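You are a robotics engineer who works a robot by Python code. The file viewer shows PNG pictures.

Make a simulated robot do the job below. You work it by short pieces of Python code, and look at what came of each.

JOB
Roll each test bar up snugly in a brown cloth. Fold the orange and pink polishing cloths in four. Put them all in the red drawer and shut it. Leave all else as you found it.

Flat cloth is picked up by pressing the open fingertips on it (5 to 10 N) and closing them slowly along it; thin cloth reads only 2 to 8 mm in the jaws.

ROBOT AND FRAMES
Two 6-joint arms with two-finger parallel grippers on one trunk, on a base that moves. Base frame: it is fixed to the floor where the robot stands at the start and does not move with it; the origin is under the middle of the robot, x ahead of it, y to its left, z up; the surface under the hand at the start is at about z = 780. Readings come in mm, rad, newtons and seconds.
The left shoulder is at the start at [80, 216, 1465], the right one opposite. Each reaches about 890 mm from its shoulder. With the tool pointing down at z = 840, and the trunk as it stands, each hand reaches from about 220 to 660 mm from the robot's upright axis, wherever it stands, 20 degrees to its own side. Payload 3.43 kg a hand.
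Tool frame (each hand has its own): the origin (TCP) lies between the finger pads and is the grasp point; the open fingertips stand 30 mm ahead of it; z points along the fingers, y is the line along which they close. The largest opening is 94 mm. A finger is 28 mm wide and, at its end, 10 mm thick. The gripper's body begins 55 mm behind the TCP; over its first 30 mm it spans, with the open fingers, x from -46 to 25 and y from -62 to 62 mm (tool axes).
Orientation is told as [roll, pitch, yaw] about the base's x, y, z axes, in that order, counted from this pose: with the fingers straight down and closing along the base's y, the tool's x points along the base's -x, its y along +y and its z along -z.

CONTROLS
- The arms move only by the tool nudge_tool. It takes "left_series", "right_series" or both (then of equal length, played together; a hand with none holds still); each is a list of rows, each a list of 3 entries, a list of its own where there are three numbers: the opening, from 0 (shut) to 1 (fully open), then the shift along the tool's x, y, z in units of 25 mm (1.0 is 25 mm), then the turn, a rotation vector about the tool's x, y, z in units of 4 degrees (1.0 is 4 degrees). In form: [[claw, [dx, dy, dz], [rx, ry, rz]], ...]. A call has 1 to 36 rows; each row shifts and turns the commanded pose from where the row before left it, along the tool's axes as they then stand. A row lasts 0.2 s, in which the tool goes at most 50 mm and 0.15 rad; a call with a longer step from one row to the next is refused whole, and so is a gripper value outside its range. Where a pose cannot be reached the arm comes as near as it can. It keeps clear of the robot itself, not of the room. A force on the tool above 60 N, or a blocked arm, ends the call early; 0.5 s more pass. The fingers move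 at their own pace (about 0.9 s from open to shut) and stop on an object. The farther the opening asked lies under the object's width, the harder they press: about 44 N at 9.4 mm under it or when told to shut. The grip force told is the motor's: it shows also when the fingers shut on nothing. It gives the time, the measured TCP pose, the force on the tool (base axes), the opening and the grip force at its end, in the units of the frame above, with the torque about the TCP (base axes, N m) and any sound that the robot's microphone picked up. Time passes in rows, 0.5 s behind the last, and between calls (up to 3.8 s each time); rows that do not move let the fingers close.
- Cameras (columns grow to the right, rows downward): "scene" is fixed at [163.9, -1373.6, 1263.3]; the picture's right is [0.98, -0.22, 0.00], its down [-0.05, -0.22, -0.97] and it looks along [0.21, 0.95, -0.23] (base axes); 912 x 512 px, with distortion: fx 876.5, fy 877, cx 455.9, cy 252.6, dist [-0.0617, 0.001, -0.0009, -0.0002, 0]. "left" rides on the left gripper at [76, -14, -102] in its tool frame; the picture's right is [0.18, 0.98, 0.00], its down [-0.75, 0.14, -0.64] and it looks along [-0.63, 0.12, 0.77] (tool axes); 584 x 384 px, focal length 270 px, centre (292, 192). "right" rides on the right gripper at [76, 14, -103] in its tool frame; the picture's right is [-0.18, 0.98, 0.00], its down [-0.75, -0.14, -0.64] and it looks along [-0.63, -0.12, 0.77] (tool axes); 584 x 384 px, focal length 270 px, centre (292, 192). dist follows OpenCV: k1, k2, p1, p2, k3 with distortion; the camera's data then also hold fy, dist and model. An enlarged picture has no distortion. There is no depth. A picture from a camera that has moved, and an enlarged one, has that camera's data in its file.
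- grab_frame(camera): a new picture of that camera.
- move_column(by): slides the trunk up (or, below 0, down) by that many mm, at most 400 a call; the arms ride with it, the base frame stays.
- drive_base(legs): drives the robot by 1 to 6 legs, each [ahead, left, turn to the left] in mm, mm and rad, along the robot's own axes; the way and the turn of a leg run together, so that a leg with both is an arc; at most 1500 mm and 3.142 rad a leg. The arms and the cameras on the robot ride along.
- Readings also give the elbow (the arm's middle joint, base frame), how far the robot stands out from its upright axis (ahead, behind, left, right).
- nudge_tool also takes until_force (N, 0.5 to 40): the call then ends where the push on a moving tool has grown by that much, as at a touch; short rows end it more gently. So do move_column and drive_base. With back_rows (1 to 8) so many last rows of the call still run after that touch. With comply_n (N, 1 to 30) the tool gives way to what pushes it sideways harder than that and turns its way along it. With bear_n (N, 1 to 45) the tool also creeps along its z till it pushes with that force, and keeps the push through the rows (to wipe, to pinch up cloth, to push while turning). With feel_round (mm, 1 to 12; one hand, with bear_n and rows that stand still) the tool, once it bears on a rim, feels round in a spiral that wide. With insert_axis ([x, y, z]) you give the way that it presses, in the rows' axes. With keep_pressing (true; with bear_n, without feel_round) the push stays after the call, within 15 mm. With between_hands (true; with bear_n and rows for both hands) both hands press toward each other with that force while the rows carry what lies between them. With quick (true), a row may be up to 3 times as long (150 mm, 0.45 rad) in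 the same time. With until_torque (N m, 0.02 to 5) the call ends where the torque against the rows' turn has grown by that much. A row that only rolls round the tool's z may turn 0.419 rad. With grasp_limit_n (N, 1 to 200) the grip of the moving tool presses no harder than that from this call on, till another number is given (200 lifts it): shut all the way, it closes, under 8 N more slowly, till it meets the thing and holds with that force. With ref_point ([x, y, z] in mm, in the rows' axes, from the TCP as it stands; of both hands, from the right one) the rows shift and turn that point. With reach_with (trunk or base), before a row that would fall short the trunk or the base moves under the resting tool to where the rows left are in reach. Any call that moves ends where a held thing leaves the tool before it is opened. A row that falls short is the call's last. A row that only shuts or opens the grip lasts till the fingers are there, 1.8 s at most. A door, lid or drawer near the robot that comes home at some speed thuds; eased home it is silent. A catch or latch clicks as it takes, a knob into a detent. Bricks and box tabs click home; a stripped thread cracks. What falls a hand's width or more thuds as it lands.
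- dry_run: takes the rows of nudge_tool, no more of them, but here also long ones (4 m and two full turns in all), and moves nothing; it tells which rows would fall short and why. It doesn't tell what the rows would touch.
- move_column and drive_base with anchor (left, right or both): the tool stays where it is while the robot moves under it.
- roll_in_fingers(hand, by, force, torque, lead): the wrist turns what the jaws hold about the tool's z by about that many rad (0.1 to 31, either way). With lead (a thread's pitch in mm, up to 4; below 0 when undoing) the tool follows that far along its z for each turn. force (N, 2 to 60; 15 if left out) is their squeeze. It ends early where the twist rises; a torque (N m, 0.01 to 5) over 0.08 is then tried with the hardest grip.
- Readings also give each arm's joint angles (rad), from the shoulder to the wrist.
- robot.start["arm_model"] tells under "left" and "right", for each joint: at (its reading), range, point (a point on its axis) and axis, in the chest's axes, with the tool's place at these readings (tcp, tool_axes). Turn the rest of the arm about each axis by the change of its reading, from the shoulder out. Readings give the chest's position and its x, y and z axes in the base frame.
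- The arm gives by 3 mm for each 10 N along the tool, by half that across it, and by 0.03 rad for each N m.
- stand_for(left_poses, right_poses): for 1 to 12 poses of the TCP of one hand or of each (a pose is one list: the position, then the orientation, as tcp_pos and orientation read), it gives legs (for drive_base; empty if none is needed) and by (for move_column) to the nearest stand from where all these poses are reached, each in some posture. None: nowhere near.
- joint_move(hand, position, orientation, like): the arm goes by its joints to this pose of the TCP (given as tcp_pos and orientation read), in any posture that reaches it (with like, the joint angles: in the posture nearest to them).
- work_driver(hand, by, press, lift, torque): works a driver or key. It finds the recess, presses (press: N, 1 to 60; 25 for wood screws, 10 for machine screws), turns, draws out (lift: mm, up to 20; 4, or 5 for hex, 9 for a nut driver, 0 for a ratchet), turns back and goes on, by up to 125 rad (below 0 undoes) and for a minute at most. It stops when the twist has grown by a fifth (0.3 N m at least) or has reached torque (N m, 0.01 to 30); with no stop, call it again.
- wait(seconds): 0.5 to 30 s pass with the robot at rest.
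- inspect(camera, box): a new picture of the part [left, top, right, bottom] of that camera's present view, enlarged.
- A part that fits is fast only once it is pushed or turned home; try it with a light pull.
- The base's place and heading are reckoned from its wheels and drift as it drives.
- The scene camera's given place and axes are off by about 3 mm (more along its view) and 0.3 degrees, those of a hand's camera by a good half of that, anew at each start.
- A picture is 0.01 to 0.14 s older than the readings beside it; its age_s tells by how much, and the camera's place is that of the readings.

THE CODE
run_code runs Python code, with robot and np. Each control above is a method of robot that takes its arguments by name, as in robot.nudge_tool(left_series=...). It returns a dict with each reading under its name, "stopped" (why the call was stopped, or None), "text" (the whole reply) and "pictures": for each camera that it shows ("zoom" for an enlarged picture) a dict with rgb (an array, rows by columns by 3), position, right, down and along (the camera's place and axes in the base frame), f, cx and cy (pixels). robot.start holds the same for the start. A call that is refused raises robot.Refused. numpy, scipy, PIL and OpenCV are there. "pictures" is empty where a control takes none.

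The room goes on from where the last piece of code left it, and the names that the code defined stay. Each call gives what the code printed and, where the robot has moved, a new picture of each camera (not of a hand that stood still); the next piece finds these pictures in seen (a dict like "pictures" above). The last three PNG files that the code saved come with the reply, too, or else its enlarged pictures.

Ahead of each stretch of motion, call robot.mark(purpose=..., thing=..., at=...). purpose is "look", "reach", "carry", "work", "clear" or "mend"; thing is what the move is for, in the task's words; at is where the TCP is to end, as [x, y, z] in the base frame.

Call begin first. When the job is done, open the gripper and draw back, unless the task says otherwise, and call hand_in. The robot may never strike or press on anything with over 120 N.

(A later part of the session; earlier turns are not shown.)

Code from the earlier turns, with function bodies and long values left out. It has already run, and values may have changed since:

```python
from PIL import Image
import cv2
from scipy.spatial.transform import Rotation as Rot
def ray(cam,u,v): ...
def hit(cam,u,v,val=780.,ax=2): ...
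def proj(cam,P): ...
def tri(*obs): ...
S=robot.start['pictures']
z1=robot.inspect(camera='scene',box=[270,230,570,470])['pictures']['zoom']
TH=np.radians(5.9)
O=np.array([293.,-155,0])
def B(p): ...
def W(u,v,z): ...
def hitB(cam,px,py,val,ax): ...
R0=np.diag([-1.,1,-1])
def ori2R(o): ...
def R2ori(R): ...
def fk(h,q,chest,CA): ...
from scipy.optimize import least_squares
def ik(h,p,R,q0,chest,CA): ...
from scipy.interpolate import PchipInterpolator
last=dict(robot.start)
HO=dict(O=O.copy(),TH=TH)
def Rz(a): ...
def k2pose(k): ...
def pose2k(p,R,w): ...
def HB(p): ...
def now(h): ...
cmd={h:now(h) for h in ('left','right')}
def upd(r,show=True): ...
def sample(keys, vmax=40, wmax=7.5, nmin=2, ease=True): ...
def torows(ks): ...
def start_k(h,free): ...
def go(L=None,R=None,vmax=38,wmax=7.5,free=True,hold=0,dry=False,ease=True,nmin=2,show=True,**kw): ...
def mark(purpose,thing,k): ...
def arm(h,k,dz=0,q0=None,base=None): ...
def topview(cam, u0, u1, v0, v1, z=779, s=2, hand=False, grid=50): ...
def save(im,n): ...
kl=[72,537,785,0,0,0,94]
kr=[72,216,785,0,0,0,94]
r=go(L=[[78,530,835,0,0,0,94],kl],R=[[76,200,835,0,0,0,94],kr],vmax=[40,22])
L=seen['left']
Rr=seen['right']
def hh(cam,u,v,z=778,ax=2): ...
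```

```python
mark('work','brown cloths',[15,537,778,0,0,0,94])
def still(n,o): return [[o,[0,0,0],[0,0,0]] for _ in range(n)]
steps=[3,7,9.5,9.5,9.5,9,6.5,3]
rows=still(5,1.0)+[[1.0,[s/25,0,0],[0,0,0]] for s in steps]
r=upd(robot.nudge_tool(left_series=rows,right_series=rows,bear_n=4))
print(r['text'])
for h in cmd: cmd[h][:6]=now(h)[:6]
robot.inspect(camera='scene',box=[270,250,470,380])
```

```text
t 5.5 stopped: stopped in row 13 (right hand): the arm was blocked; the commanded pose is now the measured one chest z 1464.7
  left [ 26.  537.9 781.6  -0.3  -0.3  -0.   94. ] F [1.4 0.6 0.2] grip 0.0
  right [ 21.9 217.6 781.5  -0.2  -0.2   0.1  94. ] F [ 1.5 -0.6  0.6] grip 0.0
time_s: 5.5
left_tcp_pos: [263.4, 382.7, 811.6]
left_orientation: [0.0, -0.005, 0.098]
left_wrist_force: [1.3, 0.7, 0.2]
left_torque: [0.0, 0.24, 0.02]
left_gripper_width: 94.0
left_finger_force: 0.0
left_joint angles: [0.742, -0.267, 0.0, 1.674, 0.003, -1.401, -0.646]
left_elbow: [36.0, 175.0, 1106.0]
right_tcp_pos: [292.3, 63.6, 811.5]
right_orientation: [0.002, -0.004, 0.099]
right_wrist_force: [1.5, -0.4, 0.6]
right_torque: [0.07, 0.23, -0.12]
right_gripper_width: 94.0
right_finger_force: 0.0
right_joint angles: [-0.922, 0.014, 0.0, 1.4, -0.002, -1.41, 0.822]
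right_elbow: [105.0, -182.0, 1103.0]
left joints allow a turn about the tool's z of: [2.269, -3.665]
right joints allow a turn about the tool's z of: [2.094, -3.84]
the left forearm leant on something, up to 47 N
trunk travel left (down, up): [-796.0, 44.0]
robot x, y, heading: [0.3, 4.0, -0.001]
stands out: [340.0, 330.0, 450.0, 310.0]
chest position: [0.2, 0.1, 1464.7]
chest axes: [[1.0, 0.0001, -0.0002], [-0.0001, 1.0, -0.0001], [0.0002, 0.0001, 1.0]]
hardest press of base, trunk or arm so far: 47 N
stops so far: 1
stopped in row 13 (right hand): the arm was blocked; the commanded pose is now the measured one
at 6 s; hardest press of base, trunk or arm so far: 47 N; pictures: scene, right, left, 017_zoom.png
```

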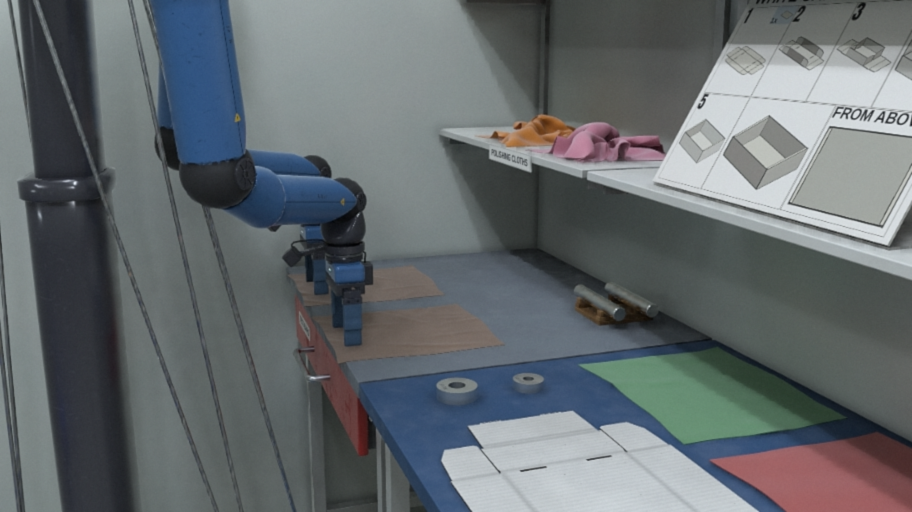

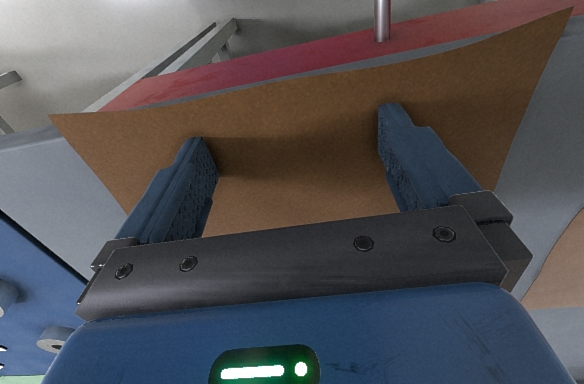

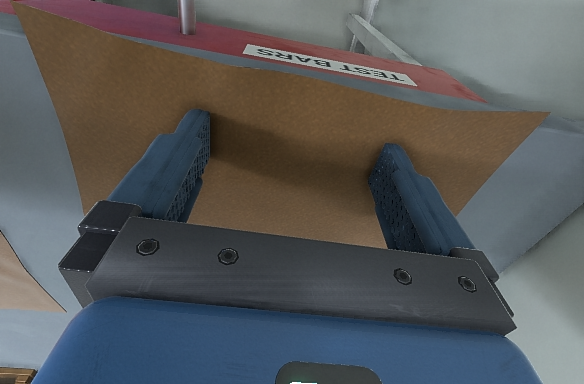

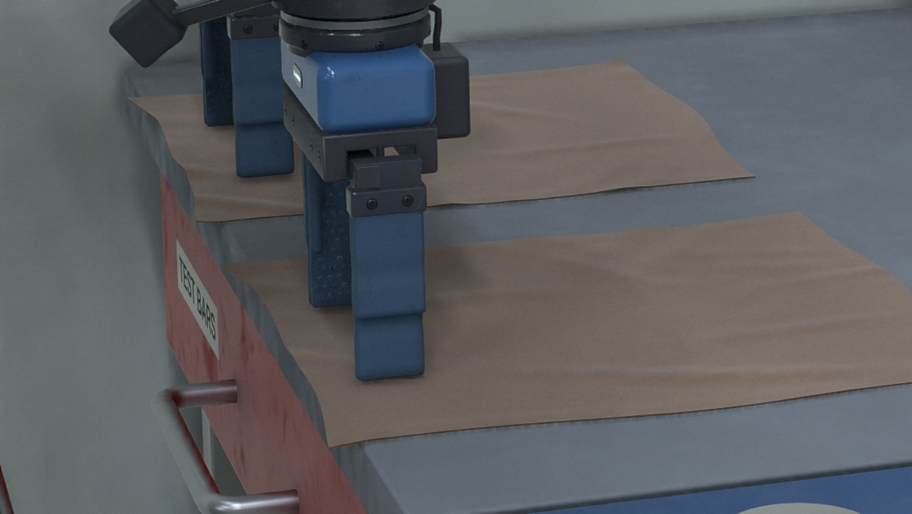

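```python
zs=robot.inspect(camera='scene',box=[0,0,456,256])['pictures']['zoom']
zt=robot.inspect(camera='scene',box=[0,256,456,512])['pictures']['zoom']
```

```text
at 6 s; hardest press of base, trunk or arm so far: 47 N; pictures: 019_zoom.png, 020_zoom.png
```

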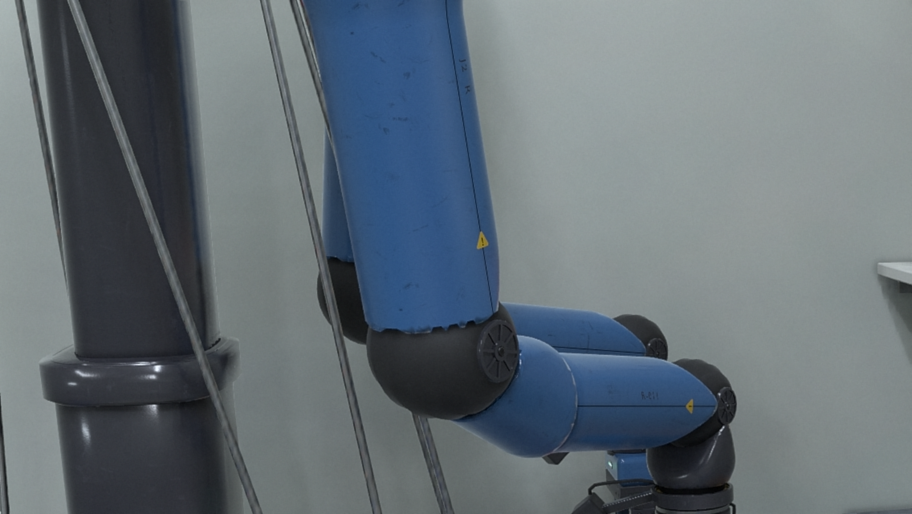

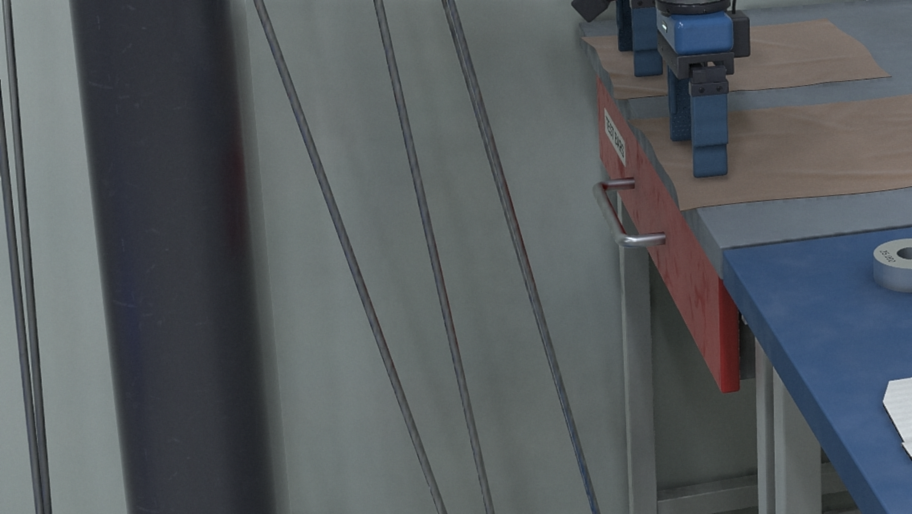

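```python
def plane(c1,p1,c2,p2):
    o,a=ray(c1,*p1);_,b=ray(c2,*p2);n=np.cross(a,b);return n/np.linalg.norm(n),o
PL=dict(A=plane(zs,(72,0),zt,(441,513)),B=plane(zs,(264,0),zt,(489,513)),C1=plane(zs,(293,0),zt,(596,513)),C2=plane(zs,(301,0),zt,(596,513)),D=plane(zs,(21,0),zs,(65,270)),E1=plane(zt,(10,0),zt,(47,513)),E2=plane(zt,(1,130),zt,(38,513)))
def pair(a,b,z):
    (n1,o),(n2,_)=PL[a],PL[b]
    return np.linalg.solve([[n1[0],-n1[1]],[n2[0],n2[1]]],[n1@o-n1[2]*z,n2@o-n2[2]*z])
for a,b in [('C1','B'),('C2','B'),('A','D'),('B','A'),('C1','A'),('C2','C1'),('E1','E2')]:
    print(a,b,[pair(a,b,z) for z in (1400,1100,800,500,300)])
```

```text
C1 B [array([-10. , -68.1]), array([  43.2, -177.3]), array([  96.4, -286.5]), array([ 149.6, -395.7]), array([ 185.1, -468.5])]
C2 B [array([ -6.6, -97.1]), array([  45.8, -199.1]), array([  98.1, -301.1]), array([ 150.5, -403.1]), array([ 185.4, -471.1])]
A D [array([-164.8,  -45.3]), array([-119.1, -176.1]), array([ -73.3, -307. ]), array([ -27.6, -437.8]), array([   2.8, -525. ])]
B A [array([ -68.1, -419. ]), array([ -16., -319.]), array([  36.2, -219. ]), array([  88.3, -118.9]), array([123. , -52.3])]
C1 A [array([ -52.7, -493.1]), array([  14.4, -464.6]), array([  81.4, -436.2]), array([ 148.4, -407.8]), array([ 193.1, -388.8])]
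C2 C1 [array([ -0.1, -30.5]), array([ 63. , -20.5]), array([126.2, -10.6]), array([189.4,  -0.6]), array([231.5,   6. ])]
E1 E2 [array([-212.8,  -41.8]), array([-223.9,  -31.4]), array([-235.,  -21.]), array([-246.1,  -10.6]), array([-253.5,   -3.7])]
at 6 s; hardest press of base, trunk or arm so far: 47 N; pictures: none, as the robot has not moved
```

```python
for du in (10,25,50):
    k=now('left');k[0]-=du;k[2]+=10
    print(du,arm('left',k)); go(L=[k],dry=True)
for du in (40,80,120):
    k=now('right');k[0]-=du;k[2]+=10
    print(du,arm('right',k)); go(R=[k],dry=True)
```

```text
10 {'err': np.float64(0.0), 'q': [0.77, -0.3, 0.0, 1.73, 0.0, -1.43, -0.67], 'elbow': array([-229. ,  347.5, 1107.4]), 'wrist': array([  14.9,  537.8, 1026.6]), 'shelf': 297}
rows 2
left hand would fall short: row 1, 2 (row 1: the arm would meet the robot's body; short by 6.0 mm and 0.0 rad; no clear posture reaches the last pose from here; it does with the base 0.0 mm ahead and 100.0 to the left; it does with the tool turned by [-0.262, -0.017, 0.0] rad about the base axes; with reach_with the robot looks for a place from which the rows are in reach)
25 {'err': np.float64(0.0), 'q': [0.81, -0.33, 0.0, 1.75, 0.0, -1.42, -0.71], 'elbow': array([-235.6,  338.1, 1109.7]), 'wrist': array([  -0.1,  537.8, 1026.6]), 'shelf': 312}
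rows 3
left hand would fall short: row 1, 2, 3 (row 1: the arm would meet the robot's body; short by 9.0 mm and 0.0 rad; no clear posture reaches the last pose from here; it does with the base -71.0 mm ahead and 71.0 to the left; it does with the tool turned by [-0.262, -0.017, 0.0] rad about the base axes; with reach_with the robot looks for a place from which the rows are in reach)
50 {'err': np.float64(0.0), 'q': [0.88, -0.37, 0.0, 1.78, 0.0, -1.41, -0.79], 'elbow': array([-243.6,  321.4, 1114.1]), 'wrist': array([ -25.1,  537.8, 1026.6]), 'shelf': 337}
rows 3
left hand would fall short: row 1, 2, 3 (row 1: the arm would meet the robot's body; short by 17.0 mm and 0.0 rad; no clear posture reaches the last pose from here; it does with the base -71.0 mm ahead and 71.0 to the left; it does with the tool turned by [-0.209, 0.175, 0.0] rad about the base axes; with reach_with the robot looks for a place from which the rows are in reach)
40 {'err': np.float64(0.0), 'q': [-1.01, -0.07, 0.0, 1.52, -0.0, -1.45, 0.91], 'elbow': array([-210.1,  -28.2, 1100.8]), 'wrist': array([ -19. ,  217.1, 1026.5]), 'shelf': 331}
rows 3
every row is in reach
80 {'err': np.float64(0.0), 'q': [-1.12, -0.13, 0.0, 1.58, -0.0, -1.45, 1.02], 'elbow': array([-223.4,  -46.9, 1100.7]), 'wrist': array([ -59. ,  217.1, 1026.5]), 'shelf': 371}
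rows 4
right hand would fall short: row 3, 4 (row 3: the arm would meet the robot's body; short by 13.0 mm and 0.0 rad; no clear posture reaches the last pose from here; it does with the base 0.0 mm ahead and 100.0 to the left; it does with the tool turned by [-0.035, 0.262, 0.0] rad about the base axes; with reach_with the robot looks for a place from which the rows are in reach)
120 {'err': np.float64(0.0), 'q': [-1.24, -0.18, 0.0, 1.63, -0.0, -1.45, 1.14], 'elbow': array([-230.3,  -64.6, 1101.7]), 'wrist': array([ -99. ,  217.1, 1026.5]), 'shelf': 411}
rows 5
right hand would fall short: row 3, 4, 5 (row 3: the arm would meet the robot's body; short by 23.0 mm and 0.0 rad; no clear posture reaches the last pose from here; it does with the base -71.0 mm ahead and 71.0 to the left; it does with the tool turned by [-0.052, 0.524, 0.0] rad about the base axes; with reach_with the robot looks for a place from which the rows are in reach)
at 6 s; hardest press of base, trunk or arm so far: 47 N; pictures: scene
```

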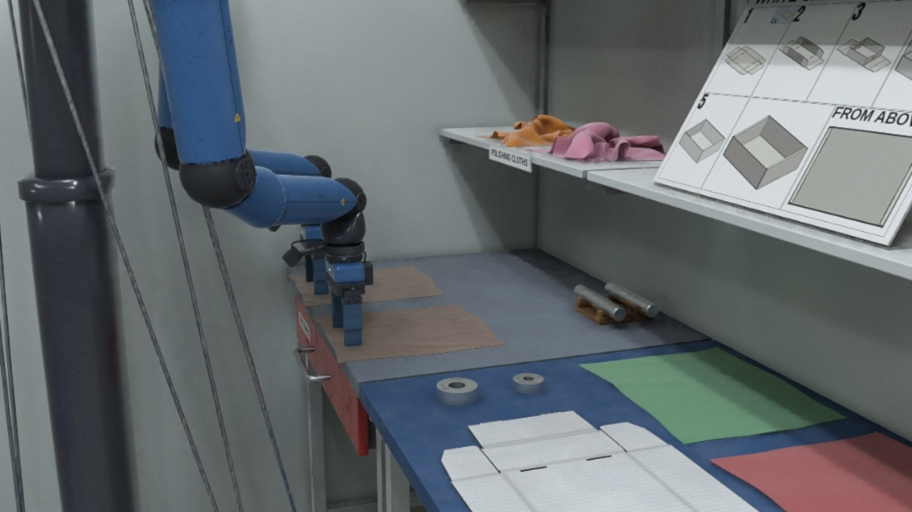

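```python
z4=robot.inspect(camera='scene',box=[300,300,420,385])['pictures']['zoom']
L=robot.grab_frame(camera='left')['pictures']['left'];Rr=robot.grab_frame(camera='right')['pictures']['right']
zl=robot.inspect(camera='left',box=[0,0,300,150])['pictures']['zoom']
zr=robot.inspect(camera='right',box=[30,30,330,180])['pictures']['zoom']
save(z4['rgb'],'a');save(zl['rgb'],'b');save(zr['rgb'],'c')
```

```text
at 6 s; hardest press of base, trunk or arm so far: 47 N; pictures: a.png, b.png, c.png
```

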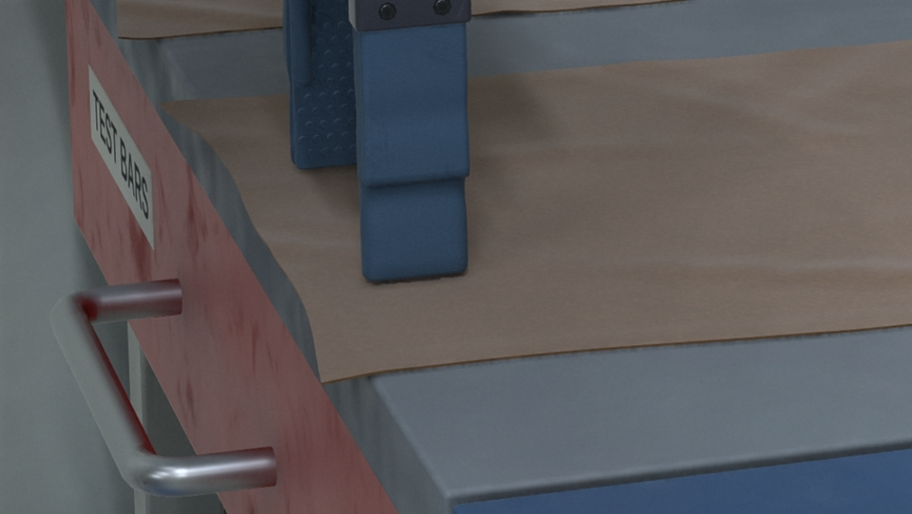

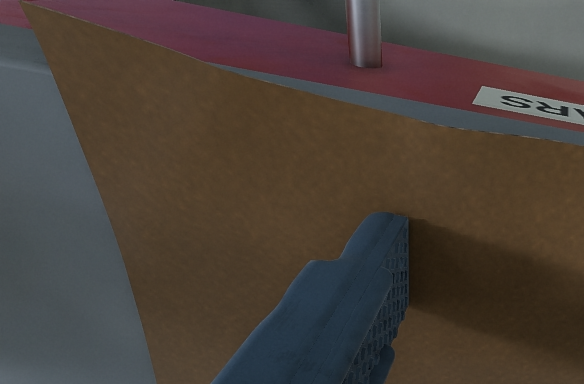

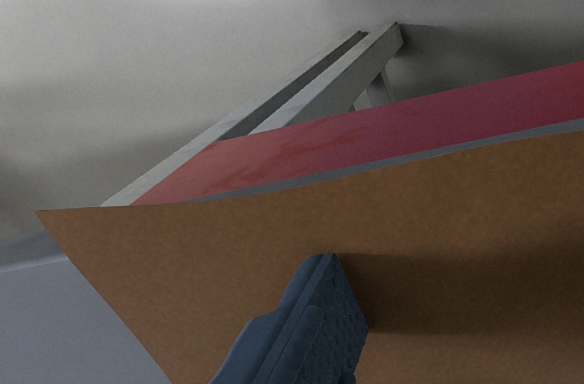

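```python
def check(rows):
    r=robot.dry_run(**{h+'_series':rows[h][:36] for h in rows})
    t=r['text']; ok='fall short' not in t
    if not ok: print('DRY:',t)
    return ok
def go(L=None,R=None,vmax=38,wmax=7.5,free=True,hold=0,pre=0,dry=False,ease=True,nmin=2,show=True,force=False,**kw):
    keys={}
    if L is not None: keys['left']=[start_k('left',free)]+[np.array(k,float) for k in L]
    if R is not None: keys['right']=[start_k('right',free)]+[np.array(k,float) for k in R]
    s=sample(keys,vmax,wmax,nmin,ease)
    for h in s: s[h]=np.vstack([s[h][:1]]*pre+[s[h]]+[s[h][-1:]]*hold)
    return play(s,dry,show,force,**kw)
def play(s,dry=False,show=True,force=False,**kw):
    rows={h:torows(s[h]) for h in s}; n=len(next(iter(rows.values())))
    if dry:
        print('rows',n,'ok' if check(rows) else 'NOT OK'); return s
    for i in range(0,n,36):
        part={h:rows[h][i:i+36] for h in rows}
        if not check(part) and not force: raise RuntimeError('dry run failed at chunk %d'%i)
        r=robot.nudge_tool(**{h+'_series':part[h] for h in part},**kw)
        upd(r,show and (i+36>=n or bool(r['stopped'])))
        for ln in r['text'].split('\n'):
            if 'leant' in ln or 'touch' in ln or 'left the' in ln: print('  !!',ln)
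        if r['stopped']: break
    for h in s:
        cmd[h]=s[h][-1].copy()
        if r['stopped'] or 'bear_n' in kw or 'comply_n' in kw:
            y=cmd[h][3]; cmd[h][:6]=now(h)[:6]; cmd[h][3]+=360*round((y-cmd[h][3])/360)
    return r
kl=[14.5,537.9,783.3,0,9,0,94]; kr=[13.5,217.6,780.8,0,0,0,94]
mark('work','brown cloths',kl)
r=go(L=[[26,537.9,782.5,0,6,0,94],kl],R=[[22,217.6,780.6,0,0,0,94],kr],vmax=6,wmax=3,bear_n=4)
z4=robot.inspect(camera='scene',box=[280,270,430,385])['pictures']['zoom']
```

```text
t 7.1 stopped: None chest z 1464.6
  left [ 15.  538.  783.5   0.1   8.8  -0.   94. ] F [1.4 0.6 2.8] grip 0.0
  right [ 14.7 217.7 781.5  -0.1  -0.3   0.1  94. ] F [ 1.1 -0.2  5.5] grip 0.0
  !! the left forearm leant on something, up to 32 N
at 7 s; hardest press of base, trunk or arm so far: 47 N; pictures: scene, right, left, 035_zoom.png
```

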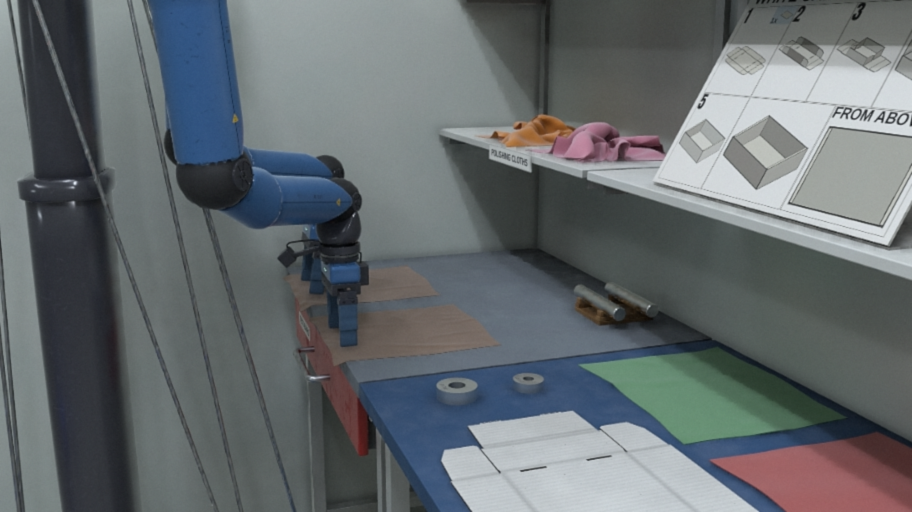

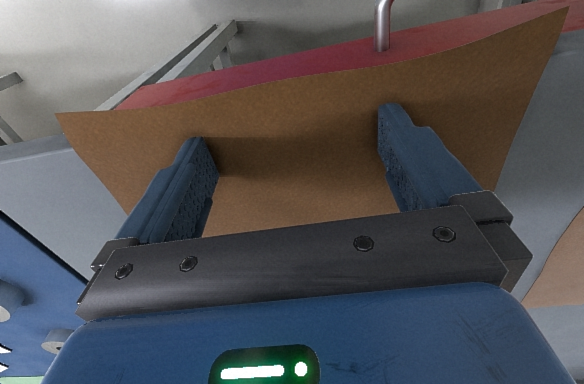

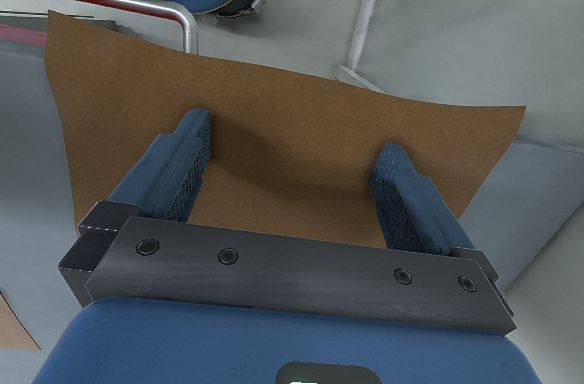

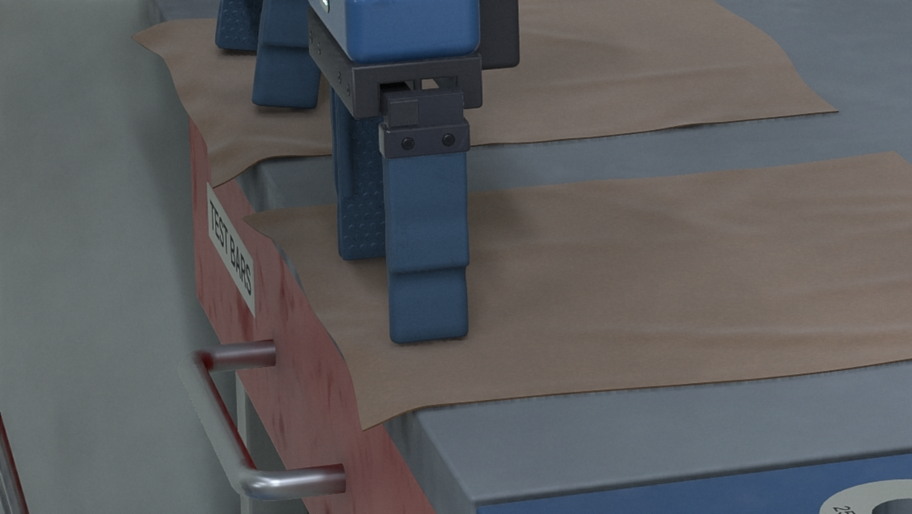

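```python
kl=[335,400,860,-90,-35,0,36]; kr=[360,130,860,90,-35,0,36]
print(arm('left',kl),arm('right',kr),arm('left',kl,-250),arm('right',kr,-250),sep='\n')
mark('reach','test bars',kr)
r=go(L=[[32,538,815,0,9,0,94],[160,500,865,-40,-5,0,70],kl],R=[[26,217,815,0,0,0,94],[170,190,865,40,-10,0,70],kr],vmax=[22,40,40])
r=upd(robot.move_column(by=-250,anchor='both'))
```

```text
{'err': np.float64(0.0), 'q': [0.13, 0.06, 0.0, 1.46, 0.02, -0.91, -1.6], 'elbow': array([-115. ,  391.8, 1105.5]), 'wrist': array([ 200.2,  399.9, 1052.5]), 'shelf': 111}
{'err': np.float64(0.0), 'q': [-0.47, 0.38, 0.0, 1.03, -0.28, -0.84, -1.08], 'elbow': array([ -61.8,   20.9, 1141.5]), 'wrist': array([ 225.3,  130. , 1052.5]), 'shelf': 86}
{'err': np.float64(0.0), 'q': [0.13, 0.21, 0.0, 2.09, 0.02, -1.69, -1.59], 'elbow': array([-61.3, 393.2, 868.6]), 'wrist': array([ 200.2,  399.9, 1052.5]), 'shelf': 111}
{'err': np.float64(0.0), 'q': [-0.47, 0.45, 0.0, 1.71, -0.21, -1.59, -1.27], 'elbow': array([-39.8,  29.2, 904.9]), 'wrist': array([ 225.2,  130. , 1052.5]), 'shelf': 86}
t 11.7 stopped: None chest z 1464.7
  left [333.7 398.6 856.5 -90.2 -34.7  -0.2  35. ] F [ 0.7  2.5 -0.5] grip 0.0
  right [359.8 130.8 855.2  90.5 -34.6   0.1  35. ] F [0.4 1.4 1.6] grip 0.1
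t 16.0 stopped: None chest z 1216.5
  left [334.1 398.8 857.5 -90.2 -34.7  -0.2  35. ] F [-1.7  0.4 -0.7] grip 0.1
  right [359.9 130.7 855.3  90.6 -34.6   0.2  35. ] F [1.1 0.5 3.4] grip 0.0
at 16 s; hardest press of base, trunk or arm so far: 47 N; pictures: scene, right, left
```

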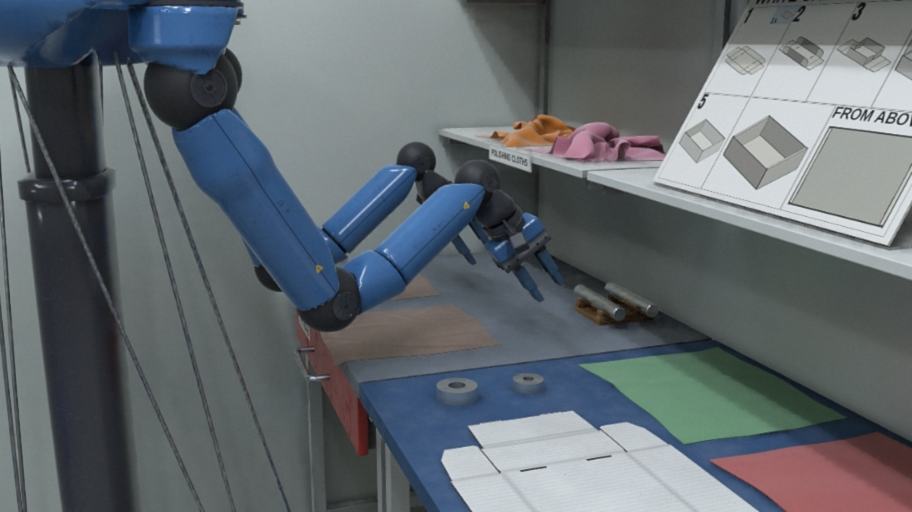

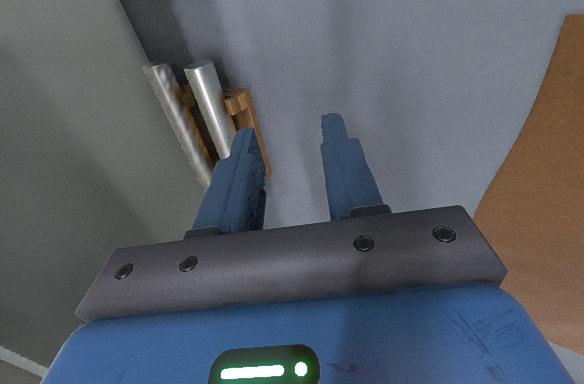

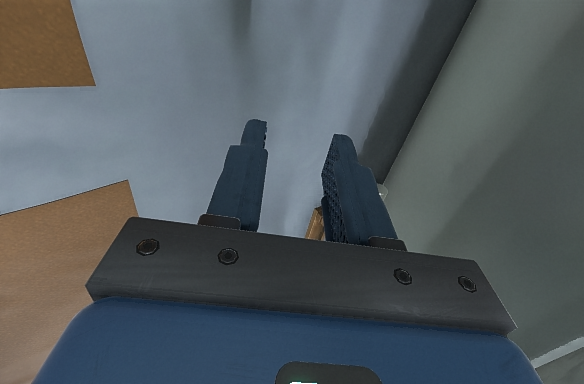

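```python
zr=robot.inspect(camera='right',box=[120,45,300,165])['pictures']['zoom']
z2=robot.inspect(camera='scene',box=[540,260,692,345])['pictures']['zoom']
def overlay(cam,polys,name,col=(255,0,0),hand=False):
    im=np.ascontiguousarray(cam['rgb'].copy())
    for pl in polys:
        pl=np.array(pl,float); P=(HO['O']+pl@Rz(HO['TH']).T) if hand else (O+pl@Rz(TH).T)
        q=proj(cam,P); cv2.polylines(im,[np.round(q*16).astype(np.int32)],False,col,1,cv2.LINE_AA,4)
    save(im,name)
def circ(u,v,z,r): a=np.linspace(0,2*np.pi,33); return np.stack([u+r*np.cos(a),v+0*a,z+r*np.sin(a)],1)
pol=[circ(u,v,805,11) for u in (488,553) for v in (103,263)]
overlay(zr,pol,'a',hand=True);overlay(z2,pol,'b')
```

```text
at 16 s; hardest press of base, trunk or arm so far: 47 N; pictures: a.png, b.png
```

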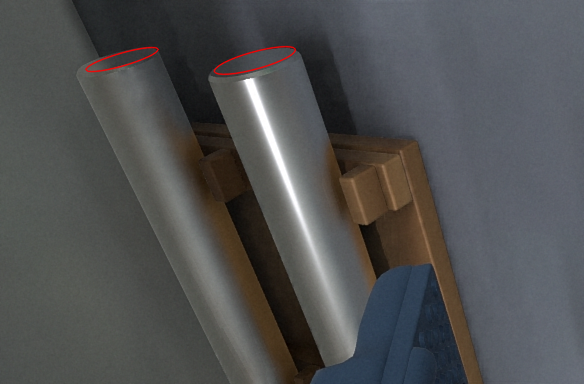

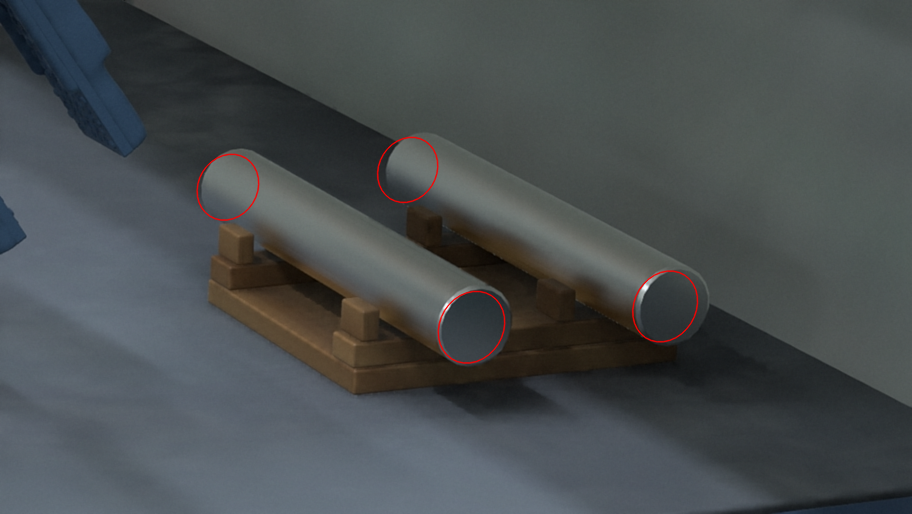

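```python
def rayB(cam,u,v,hand):
    o,r=ray(cam,u,v)
    return (HB(o),r@Rz(HO['TH'])) if hand else (B(o),r@Rz(TH))
def fitbar(obs,x0,r=None):
    # x: u at v=vc, slope, z, r
    def f(x):
        p=np.array([x[0],x0[4],x[2]]);d=np.array([x[1],1,0]);d/=np.linalg.norm(d);res=[]
        for cam,hand,pts,w in obs:
            for q in pts:
                o,rr=rayB(cam,*q,hand);n=np.cross(rr,d);n/=np.linalg.norm(n);res.append(w*(abs((p-o)@n)-(x[3] if r is None else r)))
        return res
    s=least_squares(f,x0[:4]);return s.x,np.round(s.fun,1)
np.set_printoptions(precision=2)
print(fitbar([(zr,True,[(208,77),(325,365),(302,57),(374,275)],1),(z2,False,[(255,152),(492,289),(215,216),(452,361)],1)],[490,0,805,12,183]))
print(fitbar([(zr,True,[(78,73),(228,383),(160,52),(295,370)],1),(z2,False,[(436,135),(691,268),(402,198),(652,341)],1)],[555,0,805,12,183]))
np.set_printoptions(precision=1)
print('ends',hitB(z2,476,327,805.5,2),hitB(z2,236,185,805.5,2),hitB(z2,674,307,805.5,2),hitB(z2,420,167,805.5,2),hh(zr,255,63,805.5))
print('plate top corner',B(tri((z2,355,373),(zr,400,150))[0]),B(tri((z2,355,394),(zr,417,140))[0]))
print(hitB(z2,355,394,778,2),hitB(z2,355,372,132,1),hitB(z2,355,345,138,1))
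```

```text
(array([485.47,   0.02, 808.09,  12.17]), array([ 0.3, -0. ,  0.1,  0. , -0.1, -0.2, -0.1, -0. ]))
(array([544.89,   0.02, 811.89,  11.94]), array([-0.3,  0.4,  0.3,  0.1, -0.5,  0.5, -0.3, -0. ]))
ends [488.3 100.7 805.5] [490.5 262.1 805.5] [554.   99.6 805.5] [557.3 262.4 805.5] [487.7 103.7 805.5]
plate top corner [467.4 135.1 782.8] [467.2 134.8 776. ]
[465.4 130.5 778. ] [465.9 132.  784.4] [468.8 138.  790.8]
at 16 s; hardest press of base, trunk or arm so far: 47 N; pictures: none, as the robot has not moved
```

```python
def along(c,yaw,tilt,o,w,lean=0):
    k=np.array([*c,yaw,tilt,lean,w],float); z=Rz(HO['TH']).T@k2pose(k)[1][:,2]; k[:3]+=o*z; return k
bar1=np.array([490,184,805.5])
kp=along(bar1,89,-34,-32,32)
print(kp,arm('right',kp),arm('right',along(bar1,89,-34,5,32)))
mark('reach','test bar',along(bar1,89,-34,5,32))
r=go(R=[[425,170,852,89,-35,0,32],kp],vmax=[30,20])
```

```text
[472.1 184.  832.   89.  -34.    0.   32. ] {'err': np.float64(0.0), 'q': [-0.48, 0.79, 0.0, 1.01, -0.22, -1.25, -1.17], 'elbow': array([ 45.9,  66.6, 988.5]), 'wrist': array([ 340.7,  184. , 1026.9]), 'shelf': -16} {'err': np.float64(0.0), 'q': [-0.47, 0.87, 0.0, 0.77, -0.23, -1.09, -1.14], 'elbow': array([  63.3,   69.6, 1011.9]), 'wrist': array([361.4, 184. , 996.2]), 'shelf': 11}
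t 17.8 stopped: stopped in row 7 (right hand): the arm was blocked; the commanded pose is now the measured one chest z 1216.5
  left [333.8 398.6 857.2 -90.2 -34.7  -0.2  35. ] F [-0.9  1.  -1. ] grip 0.1
  right [460.2 181.5 839.2  88.8 -34.6  -0.2  32. ] F [-0.8 -0.4  3.1] grip 0.0
  !! the right wrist leant on something, up to 16 N
at 18 s; hardest press of base, trunk or arm so far: 47 N; pictures: scene, right
```

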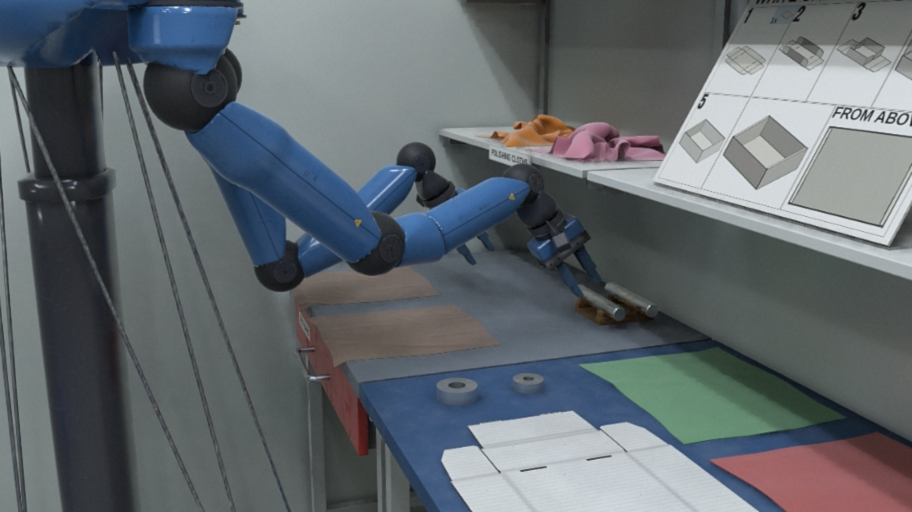

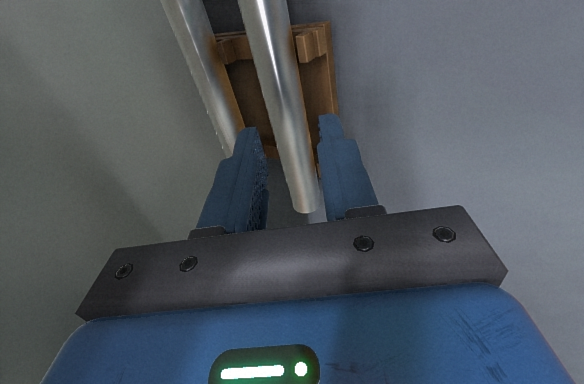

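```python
BOXES={'shelf':([354,-900,1066],[620,745,1079]),'label':([352,190,1051],[356,396,1079]),'upper':([380,-900,1356],[620,745,1420]),
 'wallL':([-900,743,0],[900,900,2500]),'wallB':([614,-900,0],[900,900,2500]),'bench':([-6,-900,745],[620,745,780]),'board':([350,-900,1079],[620,-90,1420])}
def dbox(P,b):
    P=np.atleast_2d(P);d=np.maximum(np.maximum(np.array(b[0])-P,P-np.array(b[1])),0);return np.linalg.norm(d,axis=1)
BODY=np.array([[x,y,z] for x in(-46,25) for y in(-62,0,62) for z in(-55,-85)]+[[x,y,-125] for x in(-46,30) for y in(-40,40)],float)
def clearance(h,ks,chest=None,CA=None,q=None):
    chest=np.array(last['chest position'],float) if chest is None else chest; CA=last['chest axes'] if CA is None else CA
    q=np.array(last[h+'_joint angles']) if q is None else q; worst={}; out=[]
    for i,k in enumerate(ks):
        p,R=k2pose(k); q,e=ik(h,p,R,q,chest,CA); pts=fk(h,q,chest,CA)[2]
        sh,el,wr=HB(pts[1]),HB(pts[3]),HB(pts[5]); t=np.linspace(0,1,14)[:,None]
        camp=HB(p+R@np.array([84,14 if h=='right' else -14,-108.]))
        parts={'fore':(el+(wr-el)*t,45),'upperarm':(sh+(el-sh)*t,52),'wrist':(wr+(HB(p-110*R[:,2])-wr)*t,42),'body':(HB(p+BODY@R.T),0),'cam':(camp,22)}
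        for pn,(P,rad) in parts.items():
            for bn,b in BOXES.items():
                d=dbox(P,b).min()-rad+(4 if bn=='label' else 0)
                if d<worst.get((pn,bn),(1e9,))[0]: worst[(pn,bn)]=(round(float(d),1),i)
        out.append((q,e,el,wr,camp))
    return sorted([(v[0],k,v[1]) for k,v in worst.items()])[:3],out
def play(s,dry=False,show=True,force=False,margin=4,**kw):
    rows={h:torows(s[h]) for h in s}; n=len(next(iter(rows.values()))); good=True
    for h in s:
        w,out=clearance(h,s[h][1:])
        if dry or w[0][0]<margin: print(h,'clearance',w,'ikerr',round(max(o[1] for o in out),1),'q_end',np.round(out[-1][0],2).tolist())
        if w[0][0]<margin: good=False
    if dry:
        print('rows',n,'reach ok' if check(rows) else 'NOT OK'); return s
    if not good and not force: raise RuntimeError('too close to the room')
    for i in range(0,n,36):
        part={h:rows[h][i:i+36] for h in rows}
        if not check(part) and not force: raise RuntimeError('dry run failed at chunk %d'%i)
        r=robot.nudge_tool(**{h+'_series':part[h] for h in part},**kw)
        upd(r,show and (i+36>=n or bool(r['stopped'])))
        for ln in r['text'].split('\n'):
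            if 'leant' in ln or 'touch' in ln or 'left the' in ln: print('  !!',ln)
        if r['stopped']: break
    for h in s:
        cmd[h]=s[h][-1].copy()
        if r['stopped'] or 'bear_n' in kw or 'comply_n' in kw:
            y=cmd[h][3]; cmd[h][:6]=now(h)[:6]; cmd[h][3]+=360*round((y-cmd[h][3])/360)
    return r
print(clearance('right',[now('right')])[0])
zq=robot.inspect(camera='right',box=[140,0,440,230])['pictures']['zoom']
def barlines(u,v,z,r,cam,sl=0.015,hand=True,half=80):
    o=HB(cam['position']) if hand else B(cam['position']); d=np.array([u-o[0],0,z-o[2]]);D=np.linalg.norm(d);d/=D;n=np.array([d[2],0,-d[0]]);a=r/D
    return [[np.array([u+sl*t,v+t,z])+r*(s*np.sqrt(1-a*a)*n-a*d) for t in(-half,half)] for s in(-1,1)]+[circ(u+sl*t,v+t,z,r) for t in(-half,half)]
overlay(zq,barlines(490,184,805.5,12,zq)+barlines(556,184,805.5,12,zq),'a',hand=True)
```

```text
[(-8.8, ('fore', 'label'), 0), (-5.8, ('wrist', 'label'), 0), (-1.9, ('fore', 'shelf'), 0)]
at 18 s; hardest press of base, trunk or arm so far: 47 N; pictures: a.png
```

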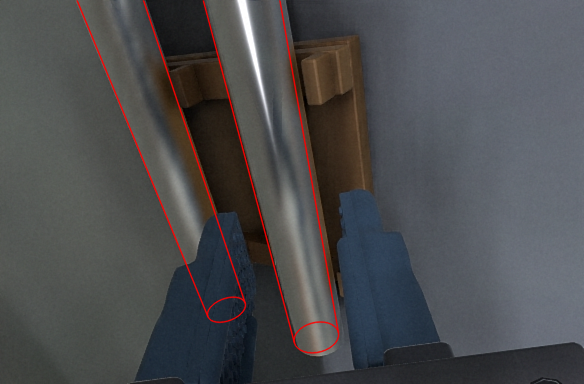

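```python
bar1=np.array([489,184.5,805.5])
path=[along(bar1,89,-44,-26,33),along(bar1,89,-41,-4,32),along(bar1,89,-35,5,31)]
s=go(R=path,vmax=[12,10,6],wmax=4,dry=True)
print([clearance('right',[k])[0][0] for k in s['right']])
```

```text
right clearance [(1.3, ('fore', 'label'), 0), (4.3, ('wrist', 'label'), 0), (8.7, ('fore', 'shelf'), 0)] ikerr 0.0 q_end [-0.47, 0.85, 0.0, 0.79, -0.24, -1.08, -1.13]
rows 8 reach ok
[(-8.8, ('fore', 'label'), 0), (1.3, ('fore', 'label'), 0), (19.3, ('fore', 'label'), 0), (31.1, ('fore', 'label'), 0), (31.8, ('fore', 'label'), 0), (29.0, ('fore', 'label'), 0), (25.3, ('fore', 'label'), 0), (19.2, ('fore', 'label'), 0), (16.3, ('fore', 'label'), 0)]
at 18 s; hardest press of base, trunk or arm so far: 47 N; pictures: scene
```

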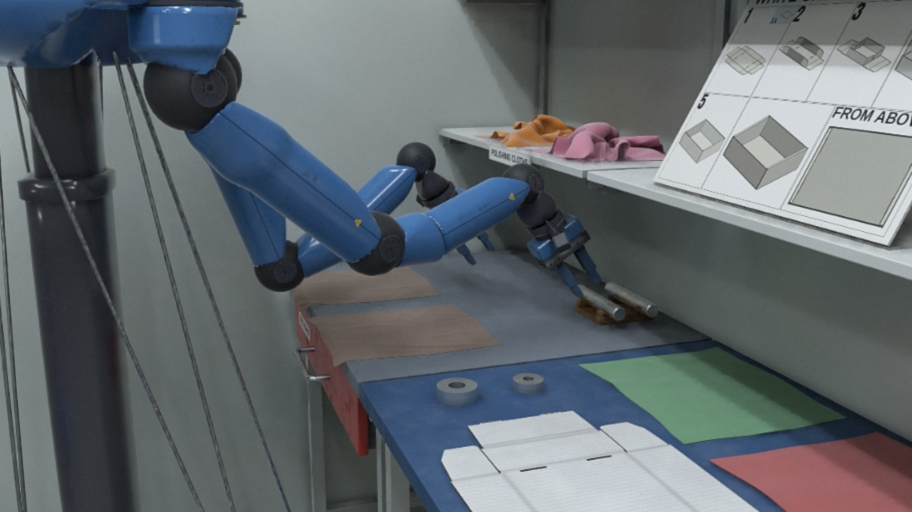

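```python
mark('reach','test bar',path[-1])
r=go(R=path,vmax=[12,10,6],wmax=4,margin=0,until_force=8)
zq=robot.inspect(camera='right',box=[140,20,440,230])['pictures']['zoom']
z2=robot.inspect(camera='scene',box=[540,260,692,345])['pictures']['zoom']
overlay(zq,barlines(*bar1,12,zq),'a',hand=True);save(z2['rgb'],'b')
```

```text
t 20.5 stopped: None chest z 1216.5
  left [333.4 398.9 857.4 -90.2 -34.8  -0.2  35. ] F [ 0.6  0.4 -1.7] grip 0.1
  right [490.9 184.4 803.8  89.2 -34.9   0.1  32. ] F [-4.  -0.9  7.2] grip 0.1
at 20 s; hardest press of base, trunk or arm so far: 47 N; pictures: scene, right, a.png, b.png
```

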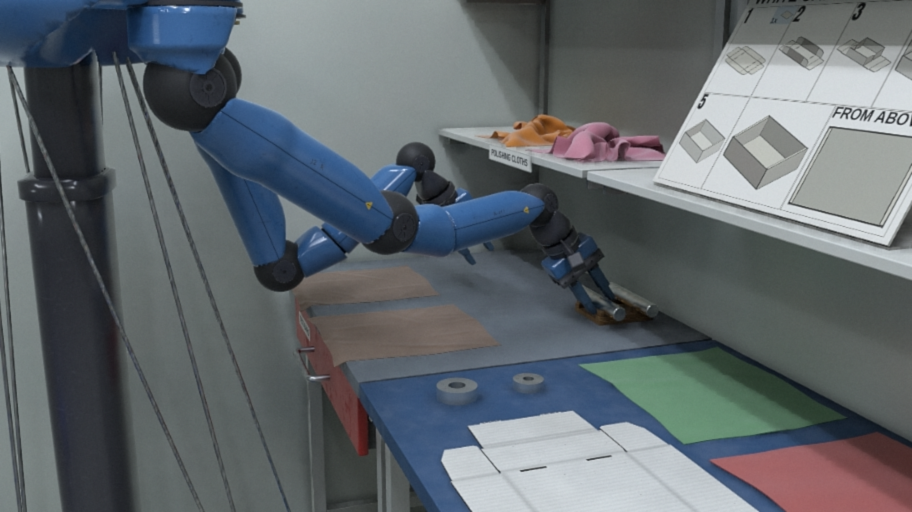

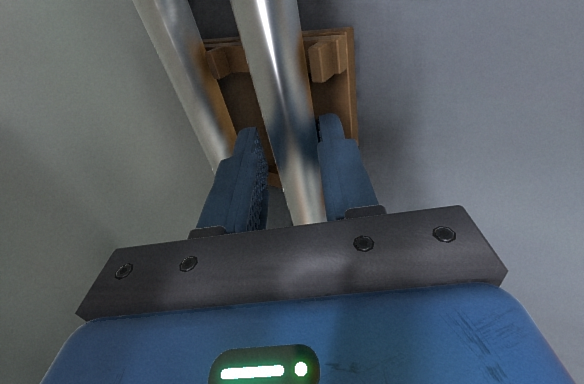

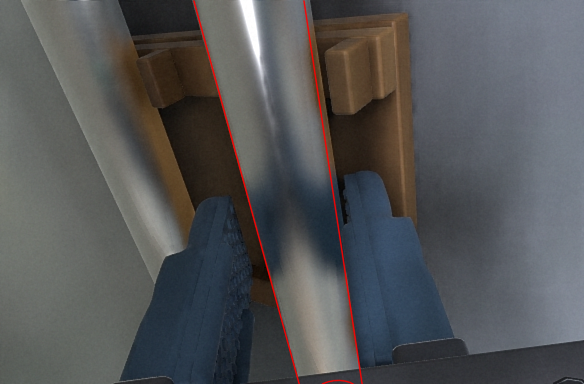

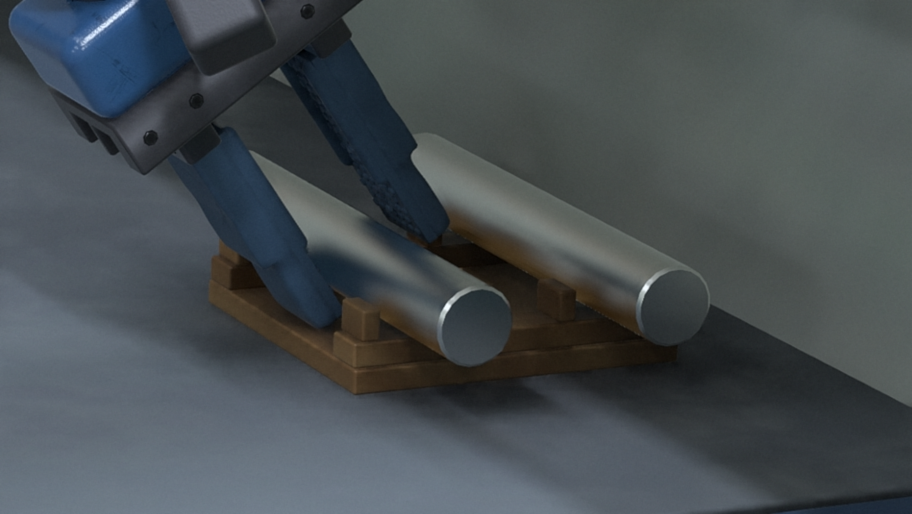

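```python
def grip(L=None,R=None,n=1,**kw):
    a={}
    if L is not None: a['left_series']=still(n,L/94); cmd['left'][6]=L
    if R is not None: a['right_series']=still(n,R/94); cmd['right'][6]=R
    return upd(robot.nudge_tool(**a,**kw))
r=grip(R=12)
z2=robot.inspect(camera='scene',box=[540,260,692,345])['pictures']['zoom']
```

```text
t 21.2 stopped: None chest z 1216.4
  left [333.6 399.  857.2 -90.2 -34.7  -0.2  35. ] F [ 0.8  0.5 -1.5] grip 0.1
  right [491.5 184.6 802.4  89.2 -34.8   0.1  24.4] F [-3.6  0.6  3.8] grip 44.0
  > left_mean force: [0.67, 0.45, -1.66]
  > right_mean force: [-3.64, -0.49, 5.37]
at 21 s; hardest press of base, trunk or arm so far: 47 N; pictures: scene, right, 055_zoom.png
```

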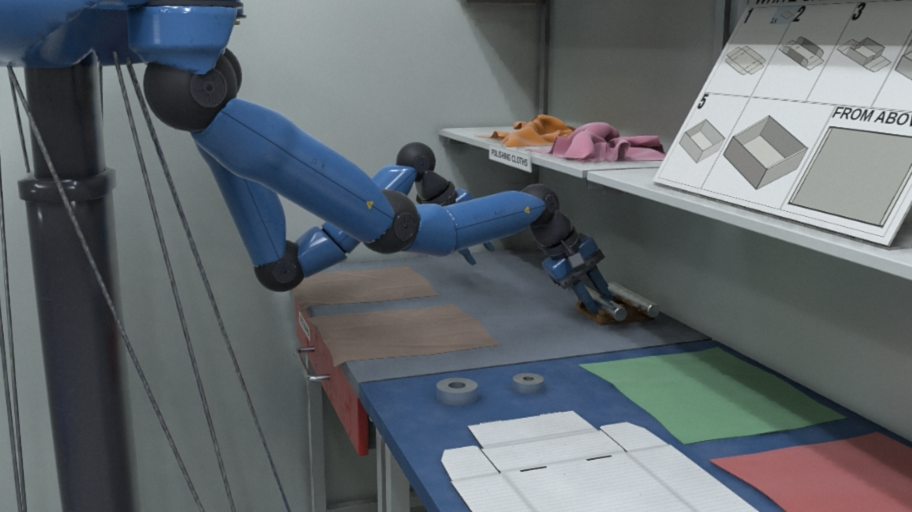

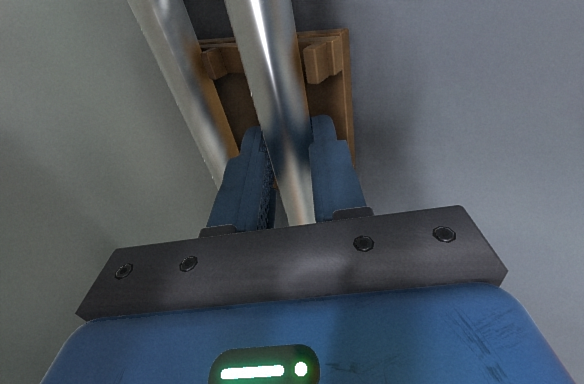

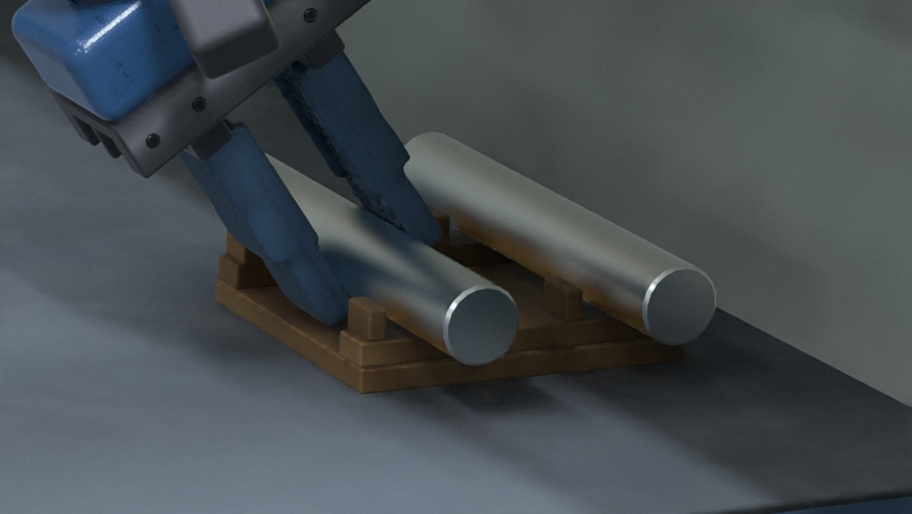

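```python
c=bar1+[1,0,1]
bar2=np.array([557.5,184.5,807.5])
RP=[along(c+[-1,0,20],89,-42,5,12),along(c+[-60,-25,32],90,-44,5,12),[350,95,860,90,-42,0,12],[310,80,870,90,-40,0,12]]
l0=now('left');l0[6]=36
LP=[[338,398,852,-90,-40,0,36],[390,370,848,-90,-46,0,34],[490,240,842,-90.5,-47,0,33],along(bar2,-91,-47,-32,33)]
mark('carry','test bar',RP[-1])
s=go(L=LP,R=RP,vmax=[8,28,38,25],wmax=5,dry=True)
r=go(L=LP,R=RP,vmax=[8,28,38,25],wmax=5,margin=10)
zq=robot.inspect(camera='left',box=[140,0,440,230])['pictures']['zoom']
z2=robot.inspect(camera='scene',box=[540,260,692,345])['pictures']['zoom']
overlay(zq,barlines(*bar2,12.5,zq),'a',hand=True);save(z2['rgb'],'b')
```

```text
left clearance [(14.0, ('fore', 'label'), 10), (17.0, ('wrist', 'label'), 10), (24.8, ('fore', 'shelf'), 10)] ikerr 0.0 q_end [-0.26, 0.68, 0.0, 1.11, -0.31, -1.02, -1.16]
right clearance [(14.7, ('fore', 'label'), 0), (17.7, ('wrist', 'label'), 0), (25.4, ('fore', 'shelf'), 0)] ikerr 0.0 q_end [-0.41, 0.26, 0.0, 2.01, -0.19, -1.59, -1.34]
rows 14 reach ok
t 25.0 stopped: None chest z 1216.5
  left [534.6 184.1 829.5 -90.6 -47.1   0.4  35. ] F [ 2.2  1.6 -1. ] grip 0.1
  right [309.8  79.6 868.6  90.1 -40.1   0.1  24.3] F [ 0.7  1.  -5.9] grip 43.9
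at 25 s; hardest press of base, trunk or arm so far: 47 N; pictures: scene, right, left, a.png, b.png
```

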